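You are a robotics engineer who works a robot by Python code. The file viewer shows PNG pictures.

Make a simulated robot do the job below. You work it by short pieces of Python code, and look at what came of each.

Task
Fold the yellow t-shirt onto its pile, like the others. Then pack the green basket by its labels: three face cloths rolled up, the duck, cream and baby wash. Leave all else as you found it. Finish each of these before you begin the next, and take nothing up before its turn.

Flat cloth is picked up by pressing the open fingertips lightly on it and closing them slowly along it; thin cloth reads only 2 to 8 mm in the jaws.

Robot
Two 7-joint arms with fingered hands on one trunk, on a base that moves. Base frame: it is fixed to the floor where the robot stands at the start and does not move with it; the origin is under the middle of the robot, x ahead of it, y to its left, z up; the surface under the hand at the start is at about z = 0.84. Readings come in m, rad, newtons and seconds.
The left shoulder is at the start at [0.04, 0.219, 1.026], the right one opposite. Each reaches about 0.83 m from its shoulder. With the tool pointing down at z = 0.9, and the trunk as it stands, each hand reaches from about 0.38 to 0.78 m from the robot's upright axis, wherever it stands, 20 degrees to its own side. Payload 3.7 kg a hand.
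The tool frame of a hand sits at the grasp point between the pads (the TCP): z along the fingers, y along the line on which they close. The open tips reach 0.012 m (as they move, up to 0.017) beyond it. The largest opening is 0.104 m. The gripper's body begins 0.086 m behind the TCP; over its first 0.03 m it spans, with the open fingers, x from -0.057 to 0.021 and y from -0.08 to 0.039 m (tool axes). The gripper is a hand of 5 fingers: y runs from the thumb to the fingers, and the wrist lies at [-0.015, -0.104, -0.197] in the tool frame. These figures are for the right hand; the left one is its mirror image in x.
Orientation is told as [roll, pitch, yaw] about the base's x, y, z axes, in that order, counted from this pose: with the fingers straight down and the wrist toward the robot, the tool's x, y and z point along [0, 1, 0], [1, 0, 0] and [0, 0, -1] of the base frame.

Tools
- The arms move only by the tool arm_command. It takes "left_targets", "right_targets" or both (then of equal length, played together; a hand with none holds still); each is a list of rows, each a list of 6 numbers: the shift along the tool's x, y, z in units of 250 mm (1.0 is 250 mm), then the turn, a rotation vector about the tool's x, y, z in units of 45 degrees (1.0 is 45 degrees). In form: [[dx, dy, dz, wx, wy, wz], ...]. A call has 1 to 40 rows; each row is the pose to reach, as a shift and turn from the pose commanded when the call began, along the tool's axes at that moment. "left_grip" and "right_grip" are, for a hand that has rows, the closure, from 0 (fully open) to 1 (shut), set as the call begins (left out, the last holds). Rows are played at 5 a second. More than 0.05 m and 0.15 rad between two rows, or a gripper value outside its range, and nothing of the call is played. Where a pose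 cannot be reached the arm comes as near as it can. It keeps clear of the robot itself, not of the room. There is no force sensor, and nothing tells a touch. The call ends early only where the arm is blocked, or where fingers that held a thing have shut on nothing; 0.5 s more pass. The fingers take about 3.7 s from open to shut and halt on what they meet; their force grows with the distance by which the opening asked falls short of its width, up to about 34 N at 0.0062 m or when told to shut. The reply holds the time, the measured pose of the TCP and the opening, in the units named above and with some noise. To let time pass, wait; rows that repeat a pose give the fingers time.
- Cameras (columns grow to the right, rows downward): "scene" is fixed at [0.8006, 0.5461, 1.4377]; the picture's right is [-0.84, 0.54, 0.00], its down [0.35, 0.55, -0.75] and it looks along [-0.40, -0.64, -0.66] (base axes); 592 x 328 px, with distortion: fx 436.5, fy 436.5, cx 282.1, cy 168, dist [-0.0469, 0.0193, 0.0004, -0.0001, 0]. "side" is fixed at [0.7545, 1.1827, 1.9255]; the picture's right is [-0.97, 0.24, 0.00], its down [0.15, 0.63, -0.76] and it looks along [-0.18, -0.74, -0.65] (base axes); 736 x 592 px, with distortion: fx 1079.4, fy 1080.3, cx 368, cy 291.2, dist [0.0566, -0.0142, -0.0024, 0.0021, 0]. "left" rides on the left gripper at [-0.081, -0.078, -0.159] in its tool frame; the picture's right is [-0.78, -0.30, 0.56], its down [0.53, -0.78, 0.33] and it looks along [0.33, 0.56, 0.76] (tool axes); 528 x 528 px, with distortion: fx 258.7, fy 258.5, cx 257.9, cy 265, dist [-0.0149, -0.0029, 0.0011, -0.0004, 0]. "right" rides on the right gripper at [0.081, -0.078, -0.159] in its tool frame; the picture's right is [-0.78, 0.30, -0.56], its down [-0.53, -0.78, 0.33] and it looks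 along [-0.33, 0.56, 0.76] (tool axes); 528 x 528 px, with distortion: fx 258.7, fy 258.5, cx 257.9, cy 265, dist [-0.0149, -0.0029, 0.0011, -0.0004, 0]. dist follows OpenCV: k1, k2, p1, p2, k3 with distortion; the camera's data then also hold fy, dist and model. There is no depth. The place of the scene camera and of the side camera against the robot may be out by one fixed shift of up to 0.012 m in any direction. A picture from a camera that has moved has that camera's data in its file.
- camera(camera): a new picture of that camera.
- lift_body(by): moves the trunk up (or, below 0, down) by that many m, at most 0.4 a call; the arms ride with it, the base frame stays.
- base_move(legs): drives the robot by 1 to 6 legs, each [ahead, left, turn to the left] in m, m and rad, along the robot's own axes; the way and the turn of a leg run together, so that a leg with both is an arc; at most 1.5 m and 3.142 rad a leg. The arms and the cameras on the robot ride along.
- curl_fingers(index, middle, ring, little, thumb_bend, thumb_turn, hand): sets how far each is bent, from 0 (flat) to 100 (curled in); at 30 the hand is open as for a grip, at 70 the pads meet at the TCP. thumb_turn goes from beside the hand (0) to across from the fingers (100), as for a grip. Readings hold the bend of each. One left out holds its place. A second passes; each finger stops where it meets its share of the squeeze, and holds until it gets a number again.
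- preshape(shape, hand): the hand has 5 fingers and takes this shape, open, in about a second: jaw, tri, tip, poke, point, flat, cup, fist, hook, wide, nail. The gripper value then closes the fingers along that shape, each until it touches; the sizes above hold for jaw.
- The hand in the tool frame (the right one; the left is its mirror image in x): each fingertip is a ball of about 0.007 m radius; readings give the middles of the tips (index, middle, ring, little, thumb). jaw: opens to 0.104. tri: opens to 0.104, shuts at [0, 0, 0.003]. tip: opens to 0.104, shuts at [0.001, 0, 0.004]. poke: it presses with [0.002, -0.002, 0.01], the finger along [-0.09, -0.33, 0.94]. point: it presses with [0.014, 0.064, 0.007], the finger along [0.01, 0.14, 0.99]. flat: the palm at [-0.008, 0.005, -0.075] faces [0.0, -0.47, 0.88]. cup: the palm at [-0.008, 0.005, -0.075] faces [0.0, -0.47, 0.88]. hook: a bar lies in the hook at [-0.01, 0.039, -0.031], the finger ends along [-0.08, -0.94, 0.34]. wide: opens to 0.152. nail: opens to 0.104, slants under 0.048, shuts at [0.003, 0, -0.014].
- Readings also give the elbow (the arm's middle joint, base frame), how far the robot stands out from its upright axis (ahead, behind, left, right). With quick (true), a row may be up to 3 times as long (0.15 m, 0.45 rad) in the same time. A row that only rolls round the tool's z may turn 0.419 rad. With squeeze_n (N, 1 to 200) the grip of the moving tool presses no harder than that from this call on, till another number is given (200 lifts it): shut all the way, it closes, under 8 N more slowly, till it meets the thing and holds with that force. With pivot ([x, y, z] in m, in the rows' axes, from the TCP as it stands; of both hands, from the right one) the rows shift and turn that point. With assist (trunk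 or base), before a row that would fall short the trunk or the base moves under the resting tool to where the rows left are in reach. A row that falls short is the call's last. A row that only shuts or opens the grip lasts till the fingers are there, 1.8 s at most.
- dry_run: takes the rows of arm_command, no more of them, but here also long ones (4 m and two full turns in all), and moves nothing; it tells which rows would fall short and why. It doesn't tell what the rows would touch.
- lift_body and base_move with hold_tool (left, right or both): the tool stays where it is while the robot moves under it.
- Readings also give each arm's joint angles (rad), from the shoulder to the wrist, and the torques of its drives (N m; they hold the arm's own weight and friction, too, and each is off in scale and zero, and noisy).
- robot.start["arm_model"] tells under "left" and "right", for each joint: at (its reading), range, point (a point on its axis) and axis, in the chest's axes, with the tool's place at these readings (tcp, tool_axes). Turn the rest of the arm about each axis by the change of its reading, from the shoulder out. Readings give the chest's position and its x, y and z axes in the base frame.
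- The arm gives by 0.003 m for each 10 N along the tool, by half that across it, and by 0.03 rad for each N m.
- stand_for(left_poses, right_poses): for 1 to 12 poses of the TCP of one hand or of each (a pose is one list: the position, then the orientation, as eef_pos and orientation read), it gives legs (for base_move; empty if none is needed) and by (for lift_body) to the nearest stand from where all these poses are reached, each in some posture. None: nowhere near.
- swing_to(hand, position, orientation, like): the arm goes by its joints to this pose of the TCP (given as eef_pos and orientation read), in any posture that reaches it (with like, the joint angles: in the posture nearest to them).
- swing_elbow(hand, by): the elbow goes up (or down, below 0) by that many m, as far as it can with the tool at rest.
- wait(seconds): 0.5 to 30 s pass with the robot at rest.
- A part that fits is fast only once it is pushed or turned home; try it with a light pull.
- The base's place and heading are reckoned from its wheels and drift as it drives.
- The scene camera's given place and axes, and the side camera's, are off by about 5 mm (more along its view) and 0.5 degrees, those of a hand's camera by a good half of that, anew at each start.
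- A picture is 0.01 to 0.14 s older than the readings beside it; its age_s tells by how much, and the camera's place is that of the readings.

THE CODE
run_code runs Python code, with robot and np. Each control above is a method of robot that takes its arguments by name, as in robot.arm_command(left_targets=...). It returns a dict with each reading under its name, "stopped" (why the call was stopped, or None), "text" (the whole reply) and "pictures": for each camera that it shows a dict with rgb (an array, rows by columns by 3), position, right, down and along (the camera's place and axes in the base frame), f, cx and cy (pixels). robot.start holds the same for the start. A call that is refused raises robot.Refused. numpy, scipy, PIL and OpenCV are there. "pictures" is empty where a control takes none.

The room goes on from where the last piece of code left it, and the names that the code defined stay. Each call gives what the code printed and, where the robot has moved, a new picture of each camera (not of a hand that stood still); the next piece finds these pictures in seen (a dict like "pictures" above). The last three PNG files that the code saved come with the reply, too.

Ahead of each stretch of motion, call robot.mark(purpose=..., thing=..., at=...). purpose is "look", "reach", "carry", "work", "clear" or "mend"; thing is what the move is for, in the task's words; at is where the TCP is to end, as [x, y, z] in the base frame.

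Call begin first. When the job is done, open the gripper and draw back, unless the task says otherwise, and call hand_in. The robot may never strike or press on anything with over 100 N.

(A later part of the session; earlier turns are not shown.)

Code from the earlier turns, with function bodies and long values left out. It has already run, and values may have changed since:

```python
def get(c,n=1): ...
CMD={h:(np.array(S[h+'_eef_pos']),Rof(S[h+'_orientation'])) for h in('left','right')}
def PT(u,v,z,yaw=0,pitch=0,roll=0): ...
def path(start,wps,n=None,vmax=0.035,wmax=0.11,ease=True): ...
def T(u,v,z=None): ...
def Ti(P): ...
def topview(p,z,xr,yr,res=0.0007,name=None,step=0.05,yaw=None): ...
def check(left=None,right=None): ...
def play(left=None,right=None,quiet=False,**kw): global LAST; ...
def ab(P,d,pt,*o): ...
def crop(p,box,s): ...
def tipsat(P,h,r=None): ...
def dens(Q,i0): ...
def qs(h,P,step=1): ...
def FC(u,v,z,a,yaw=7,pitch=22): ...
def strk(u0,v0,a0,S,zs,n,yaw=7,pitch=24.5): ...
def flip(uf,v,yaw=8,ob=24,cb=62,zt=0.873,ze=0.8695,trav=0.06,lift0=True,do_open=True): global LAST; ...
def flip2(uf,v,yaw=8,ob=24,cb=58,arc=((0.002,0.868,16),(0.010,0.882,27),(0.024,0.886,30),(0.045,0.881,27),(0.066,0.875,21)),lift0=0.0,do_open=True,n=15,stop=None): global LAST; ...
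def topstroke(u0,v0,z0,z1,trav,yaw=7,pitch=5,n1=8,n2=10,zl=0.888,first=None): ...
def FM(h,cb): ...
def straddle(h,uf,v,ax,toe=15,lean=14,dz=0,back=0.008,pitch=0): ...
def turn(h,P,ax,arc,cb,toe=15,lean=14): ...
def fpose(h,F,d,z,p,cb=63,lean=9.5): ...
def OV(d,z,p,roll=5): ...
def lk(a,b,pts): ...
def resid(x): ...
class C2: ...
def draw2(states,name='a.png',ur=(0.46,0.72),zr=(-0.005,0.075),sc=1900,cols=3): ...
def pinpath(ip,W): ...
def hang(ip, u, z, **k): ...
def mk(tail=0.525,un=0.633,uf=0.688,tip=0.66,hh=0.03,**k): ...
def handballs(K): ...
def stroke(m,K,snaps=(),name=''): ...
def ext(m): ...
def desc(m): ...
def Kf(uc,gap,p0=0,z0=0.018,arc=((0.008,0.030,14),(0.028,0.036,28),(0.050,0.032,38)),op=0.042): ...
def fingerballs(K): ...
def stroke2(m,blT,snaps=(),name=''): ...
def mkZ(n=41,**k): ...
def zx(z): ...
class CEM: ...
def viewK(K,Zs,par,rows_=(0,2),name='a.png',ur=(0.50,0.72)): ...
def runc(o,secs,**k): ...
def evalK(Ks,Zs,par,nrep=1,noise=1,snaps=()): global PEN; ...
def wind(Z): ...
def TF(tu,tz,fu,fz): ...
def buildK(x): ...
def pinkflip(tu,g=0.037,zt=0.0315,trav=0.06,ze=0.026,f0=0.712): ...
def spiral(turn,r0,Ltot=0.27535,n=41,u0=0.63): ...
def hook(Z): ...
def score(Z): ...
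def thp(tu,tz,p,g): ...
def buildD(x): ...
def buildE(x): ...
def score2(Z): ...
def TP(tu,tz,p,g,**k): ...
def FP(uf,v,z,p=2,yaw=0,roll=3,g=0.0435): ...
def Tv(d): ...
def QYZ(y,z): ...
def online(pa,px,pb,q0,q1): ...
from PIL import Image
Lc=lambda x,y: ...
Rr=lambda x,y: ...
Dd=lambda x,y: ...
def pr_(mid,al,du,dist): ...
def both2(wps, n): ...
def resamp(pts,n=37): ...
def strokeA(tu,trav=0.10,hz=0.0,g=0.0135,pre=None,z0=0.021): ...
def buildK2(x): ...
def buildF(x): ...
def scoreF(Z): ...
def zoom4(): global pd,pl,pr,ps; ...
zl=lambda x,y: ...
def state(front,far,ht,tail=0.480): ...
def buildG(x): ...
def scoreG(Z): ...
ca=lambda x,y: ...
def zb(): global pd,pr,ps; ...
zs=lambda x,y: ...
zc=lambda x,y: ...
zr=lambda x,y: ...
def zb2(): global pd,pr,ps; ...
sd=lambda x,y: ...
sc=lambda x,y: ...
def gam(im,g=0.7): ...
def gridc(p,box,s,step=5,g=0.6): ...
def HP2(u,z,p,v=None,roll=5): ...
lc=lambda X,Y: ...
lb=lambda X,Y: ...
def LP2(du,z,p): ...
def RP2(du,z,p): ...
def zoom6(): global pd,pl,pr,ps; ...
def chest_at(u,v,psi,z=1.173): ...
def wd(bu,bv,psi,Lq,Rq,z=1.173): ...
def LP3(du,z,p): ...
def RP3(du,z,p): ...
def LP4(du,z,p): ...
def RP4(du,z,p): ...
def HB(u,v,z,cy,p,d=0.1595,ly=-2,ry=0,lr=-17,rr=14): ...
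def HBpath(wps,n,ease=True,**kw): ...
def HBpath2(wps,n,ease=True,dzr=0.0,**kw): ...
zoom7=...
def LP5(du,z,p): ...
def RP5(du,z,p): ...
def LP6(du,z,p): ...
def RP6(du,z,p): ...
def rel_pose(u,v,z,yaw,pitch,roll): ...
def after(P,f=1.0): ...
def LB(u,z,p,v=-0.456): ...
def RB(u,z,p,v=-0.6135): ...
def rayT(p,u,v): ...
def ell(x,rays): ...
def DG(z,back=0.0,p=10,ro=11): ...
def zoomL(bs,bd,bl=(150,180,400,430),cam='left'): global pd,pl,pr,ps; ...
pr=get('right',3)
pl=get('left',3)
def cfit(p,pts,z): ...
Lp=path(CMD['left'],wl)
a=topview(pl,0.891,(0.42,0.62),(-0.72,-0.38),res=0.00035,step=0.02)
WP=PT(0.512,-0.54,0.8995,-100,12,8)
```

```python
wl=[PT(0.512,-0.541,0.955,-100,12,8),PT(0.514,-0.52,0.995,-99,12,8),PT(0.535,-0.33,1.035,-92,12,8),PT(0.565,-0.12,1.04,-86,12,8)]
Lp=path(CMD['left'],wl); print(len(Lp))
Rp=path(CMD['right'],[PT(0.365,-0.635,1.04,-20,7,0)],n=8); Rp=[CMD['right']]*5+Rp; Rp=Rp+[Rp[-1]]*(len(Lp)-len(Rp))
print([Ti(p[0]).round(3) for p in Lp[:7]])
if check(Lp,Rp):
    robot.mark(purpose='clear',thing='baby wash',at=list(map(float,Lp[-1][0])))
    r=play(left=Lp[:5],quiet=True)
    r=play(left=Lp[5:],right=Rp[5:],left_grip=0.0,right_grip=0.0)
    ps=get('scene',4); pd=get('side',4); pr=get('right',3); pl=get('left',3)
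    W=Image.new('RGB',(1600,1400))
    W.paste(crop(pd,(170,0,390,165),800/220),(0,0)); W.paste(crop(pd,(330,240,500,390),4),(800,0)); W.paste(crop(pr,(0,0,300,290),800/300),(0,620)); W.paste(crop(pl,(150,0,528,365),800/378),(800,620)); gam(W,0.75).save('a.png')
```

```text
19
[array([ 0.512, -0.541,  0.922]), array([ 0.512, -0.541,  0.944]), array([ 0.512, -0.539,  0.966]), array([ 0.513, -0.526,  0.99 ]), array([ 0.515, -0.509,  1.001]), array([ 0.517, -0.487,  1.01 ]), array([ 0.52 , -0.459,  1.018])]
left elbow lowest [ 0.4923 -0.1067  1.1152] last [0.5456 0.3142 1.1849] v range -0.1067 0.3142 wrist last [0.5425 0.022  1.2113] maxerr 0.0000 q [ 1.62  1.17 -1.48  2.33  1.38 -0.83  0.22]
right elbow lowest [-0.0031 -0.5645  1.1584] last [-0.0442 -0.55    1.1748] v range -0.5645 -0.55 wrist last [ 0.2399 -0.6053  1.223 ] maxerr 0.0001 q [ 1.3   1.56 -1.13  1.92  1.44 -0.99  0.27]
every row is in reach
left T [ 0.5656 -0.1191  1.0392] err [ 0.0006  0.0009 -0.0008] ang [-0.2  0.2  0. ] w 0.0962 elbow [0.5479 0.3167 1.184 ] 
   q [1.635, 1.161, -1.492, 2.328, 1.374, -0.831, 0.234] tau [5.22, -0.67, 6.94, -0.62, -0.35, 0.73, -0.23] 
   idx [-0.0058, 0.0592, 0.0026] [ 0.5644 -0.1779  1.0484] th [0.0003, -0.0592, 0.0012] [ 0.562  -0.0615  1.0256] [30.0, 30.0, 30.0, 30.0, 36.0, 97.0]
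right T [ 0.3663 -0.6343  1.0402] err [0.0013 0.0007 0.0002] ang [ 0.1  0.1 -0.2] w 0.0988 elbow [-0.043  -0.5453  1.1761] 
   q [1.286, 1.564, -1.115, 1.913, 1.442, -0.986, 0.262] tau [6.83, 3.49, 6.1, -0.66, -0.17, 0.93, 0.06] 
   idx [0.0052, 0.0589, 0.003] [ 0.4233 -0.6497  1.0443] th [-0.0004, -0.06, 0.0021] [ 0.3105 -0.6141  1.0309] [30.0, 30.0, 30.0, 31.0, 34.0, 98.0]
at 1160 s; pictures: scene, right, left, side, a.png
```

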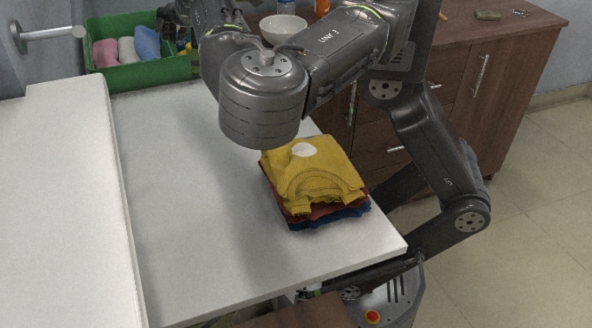

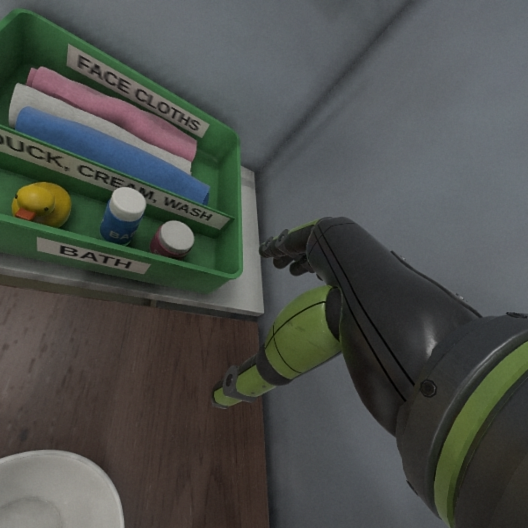

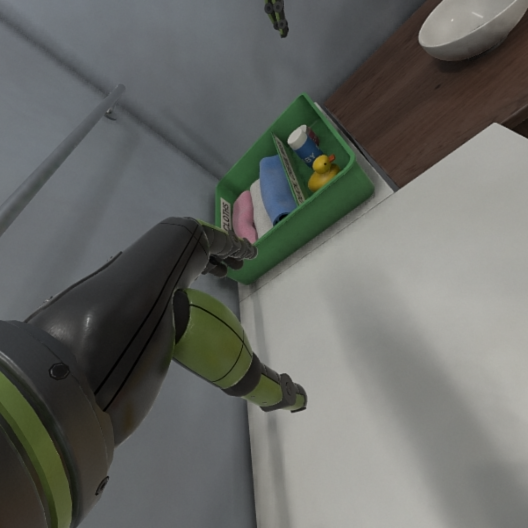

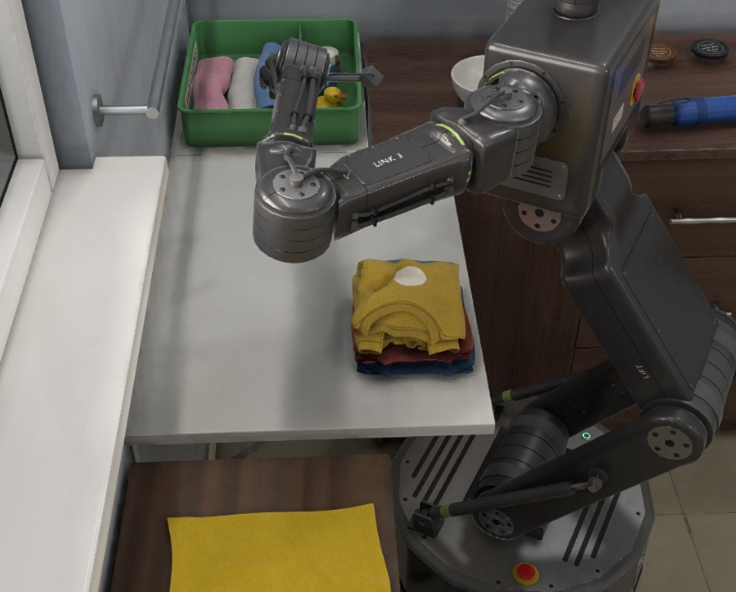

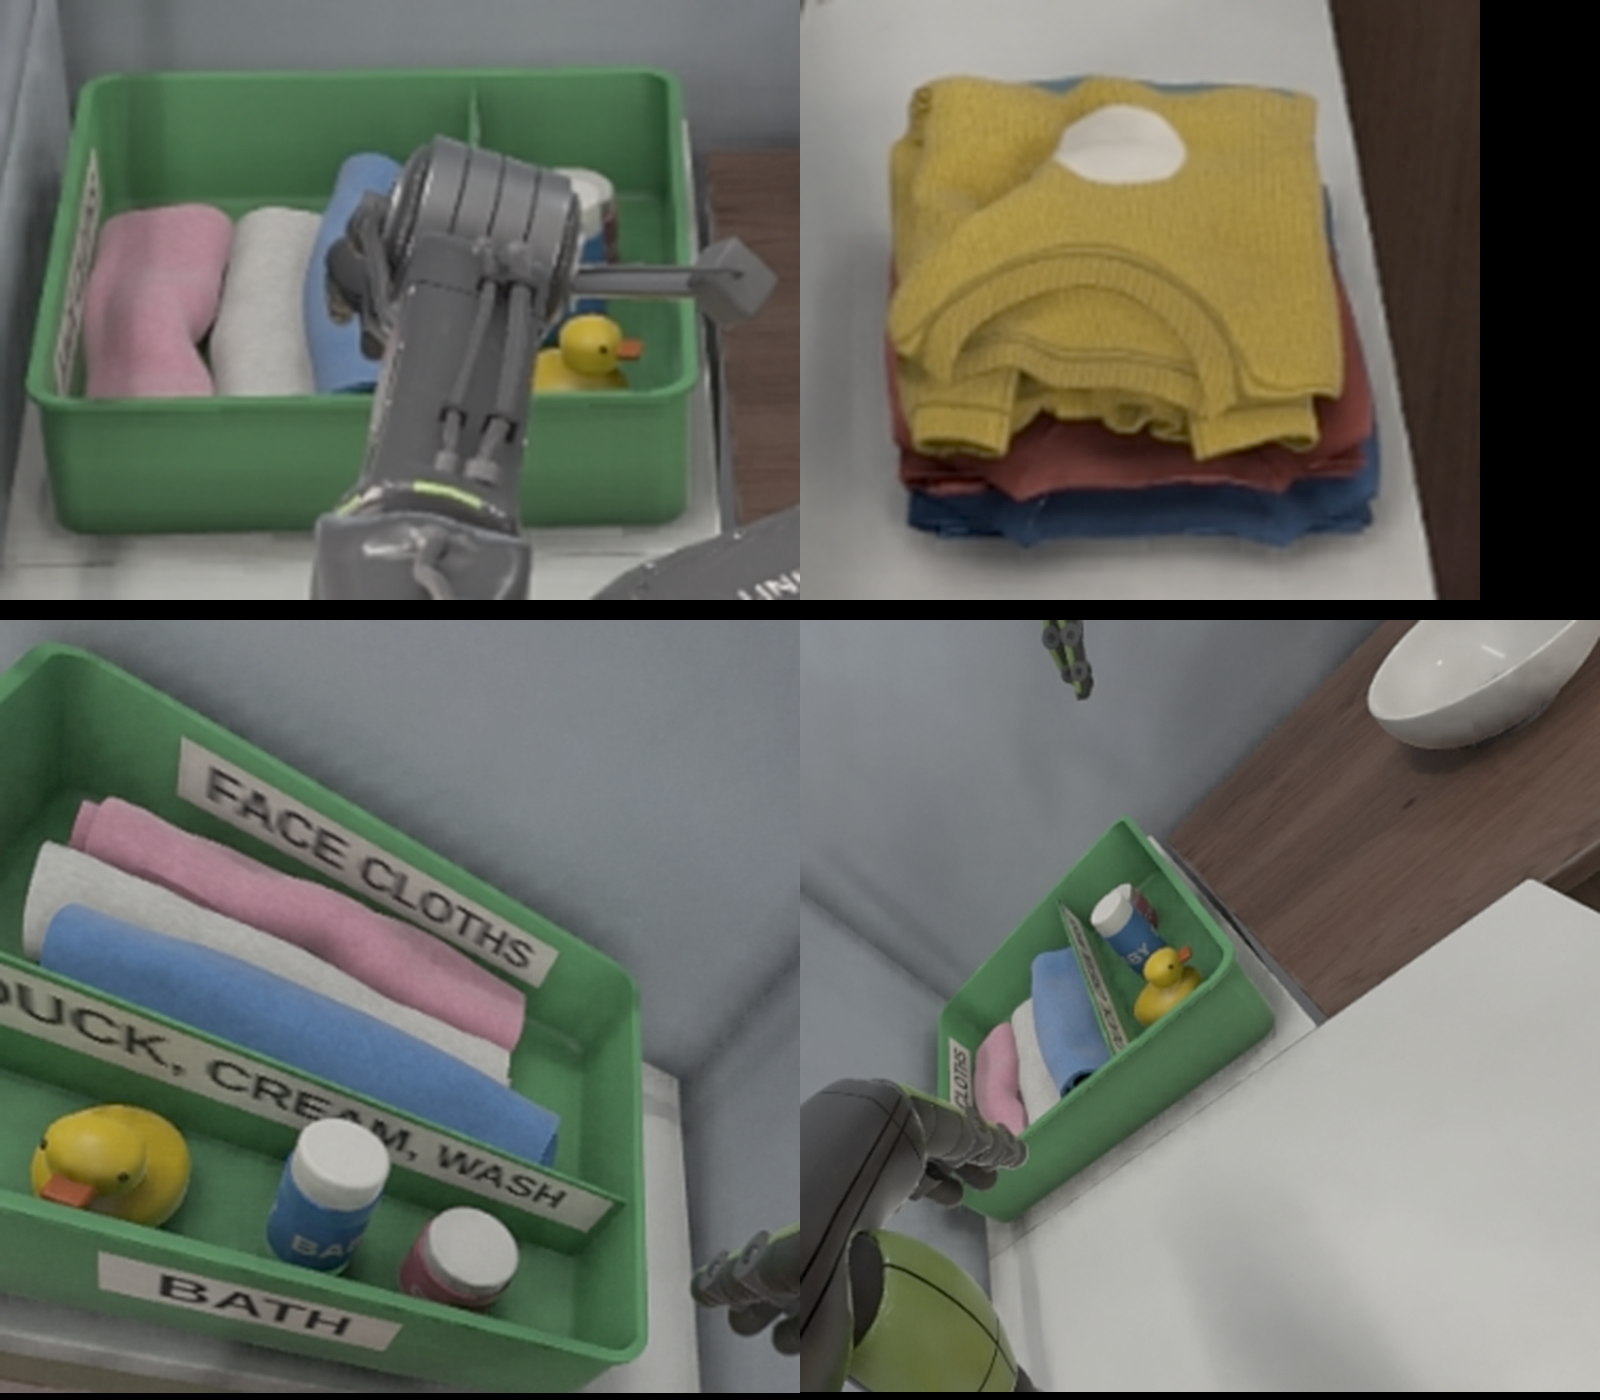

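```python
s0=robot.start['pictures']
W=Image.new('RGB',(1472,1000))
W.paste(Image.fromarray(np.array(s0['side']['rgb']).astype(np.uint8)),(0,0)); W.paste(Image.fromarray(pd['rgb'].astype(np.uint8)),(736,0))
W.paste(Image.fromarray(np.array(s0['scene']['rgb']).astype(np.uint8)).resize((736,408)),(0,592)); W.paste(Image.fromarray(ps['rgb'].astype(np.uint8)).resize((736,408)),(736,592))
gam(W,0.8).save('a.png')
```

```text
at 1160 s; pictures: a.png
```

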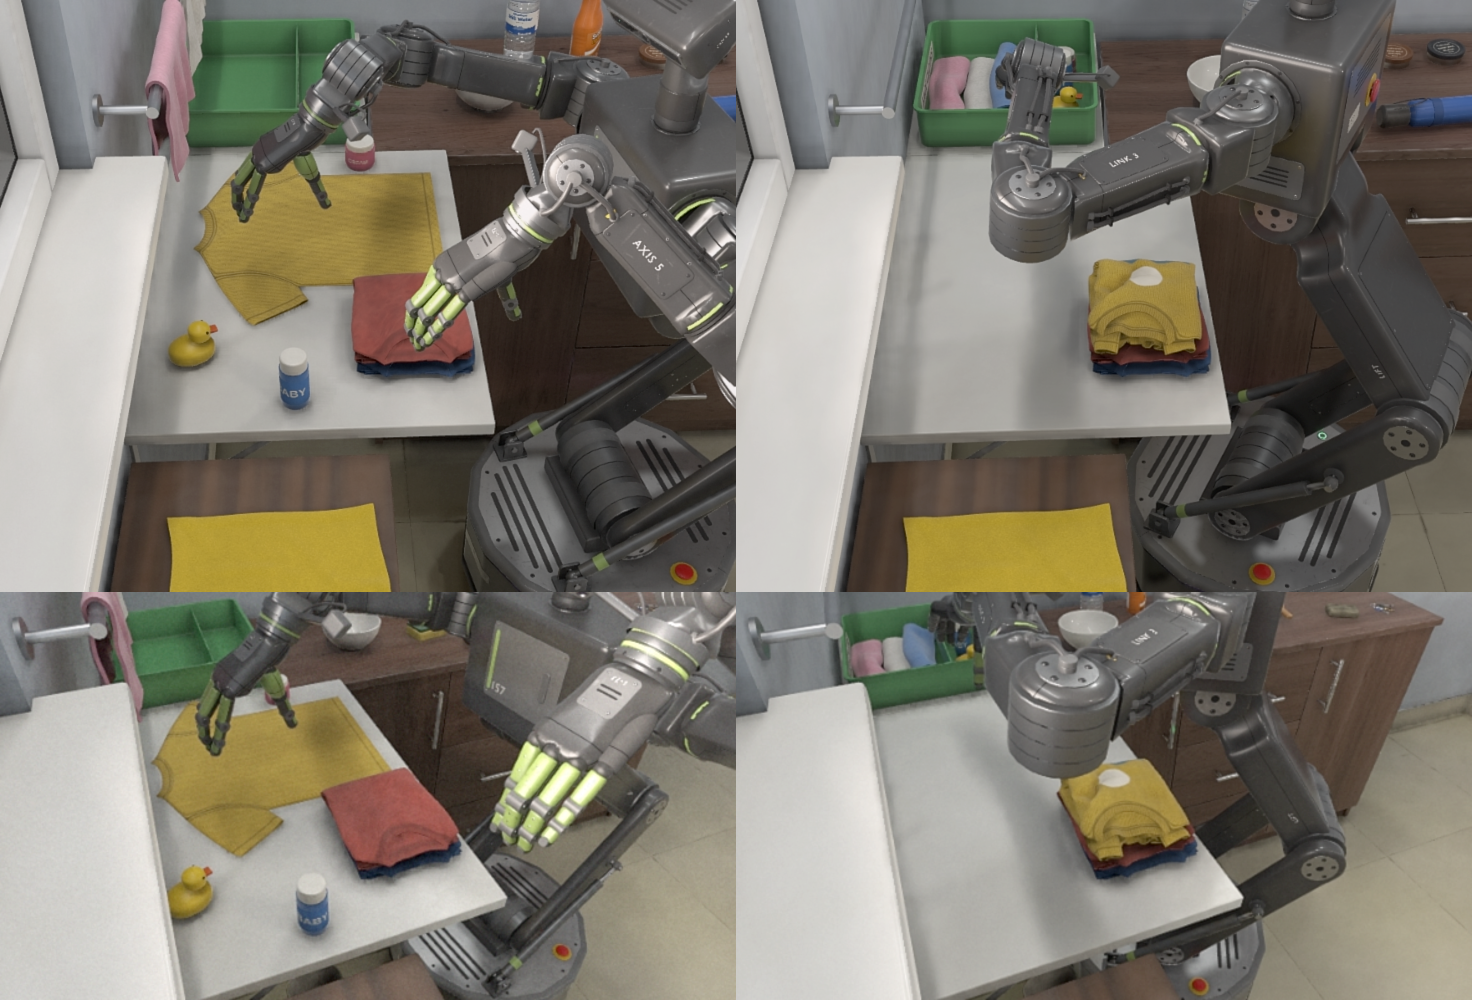

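Request:
hand_in()

```text
Handed in.
```

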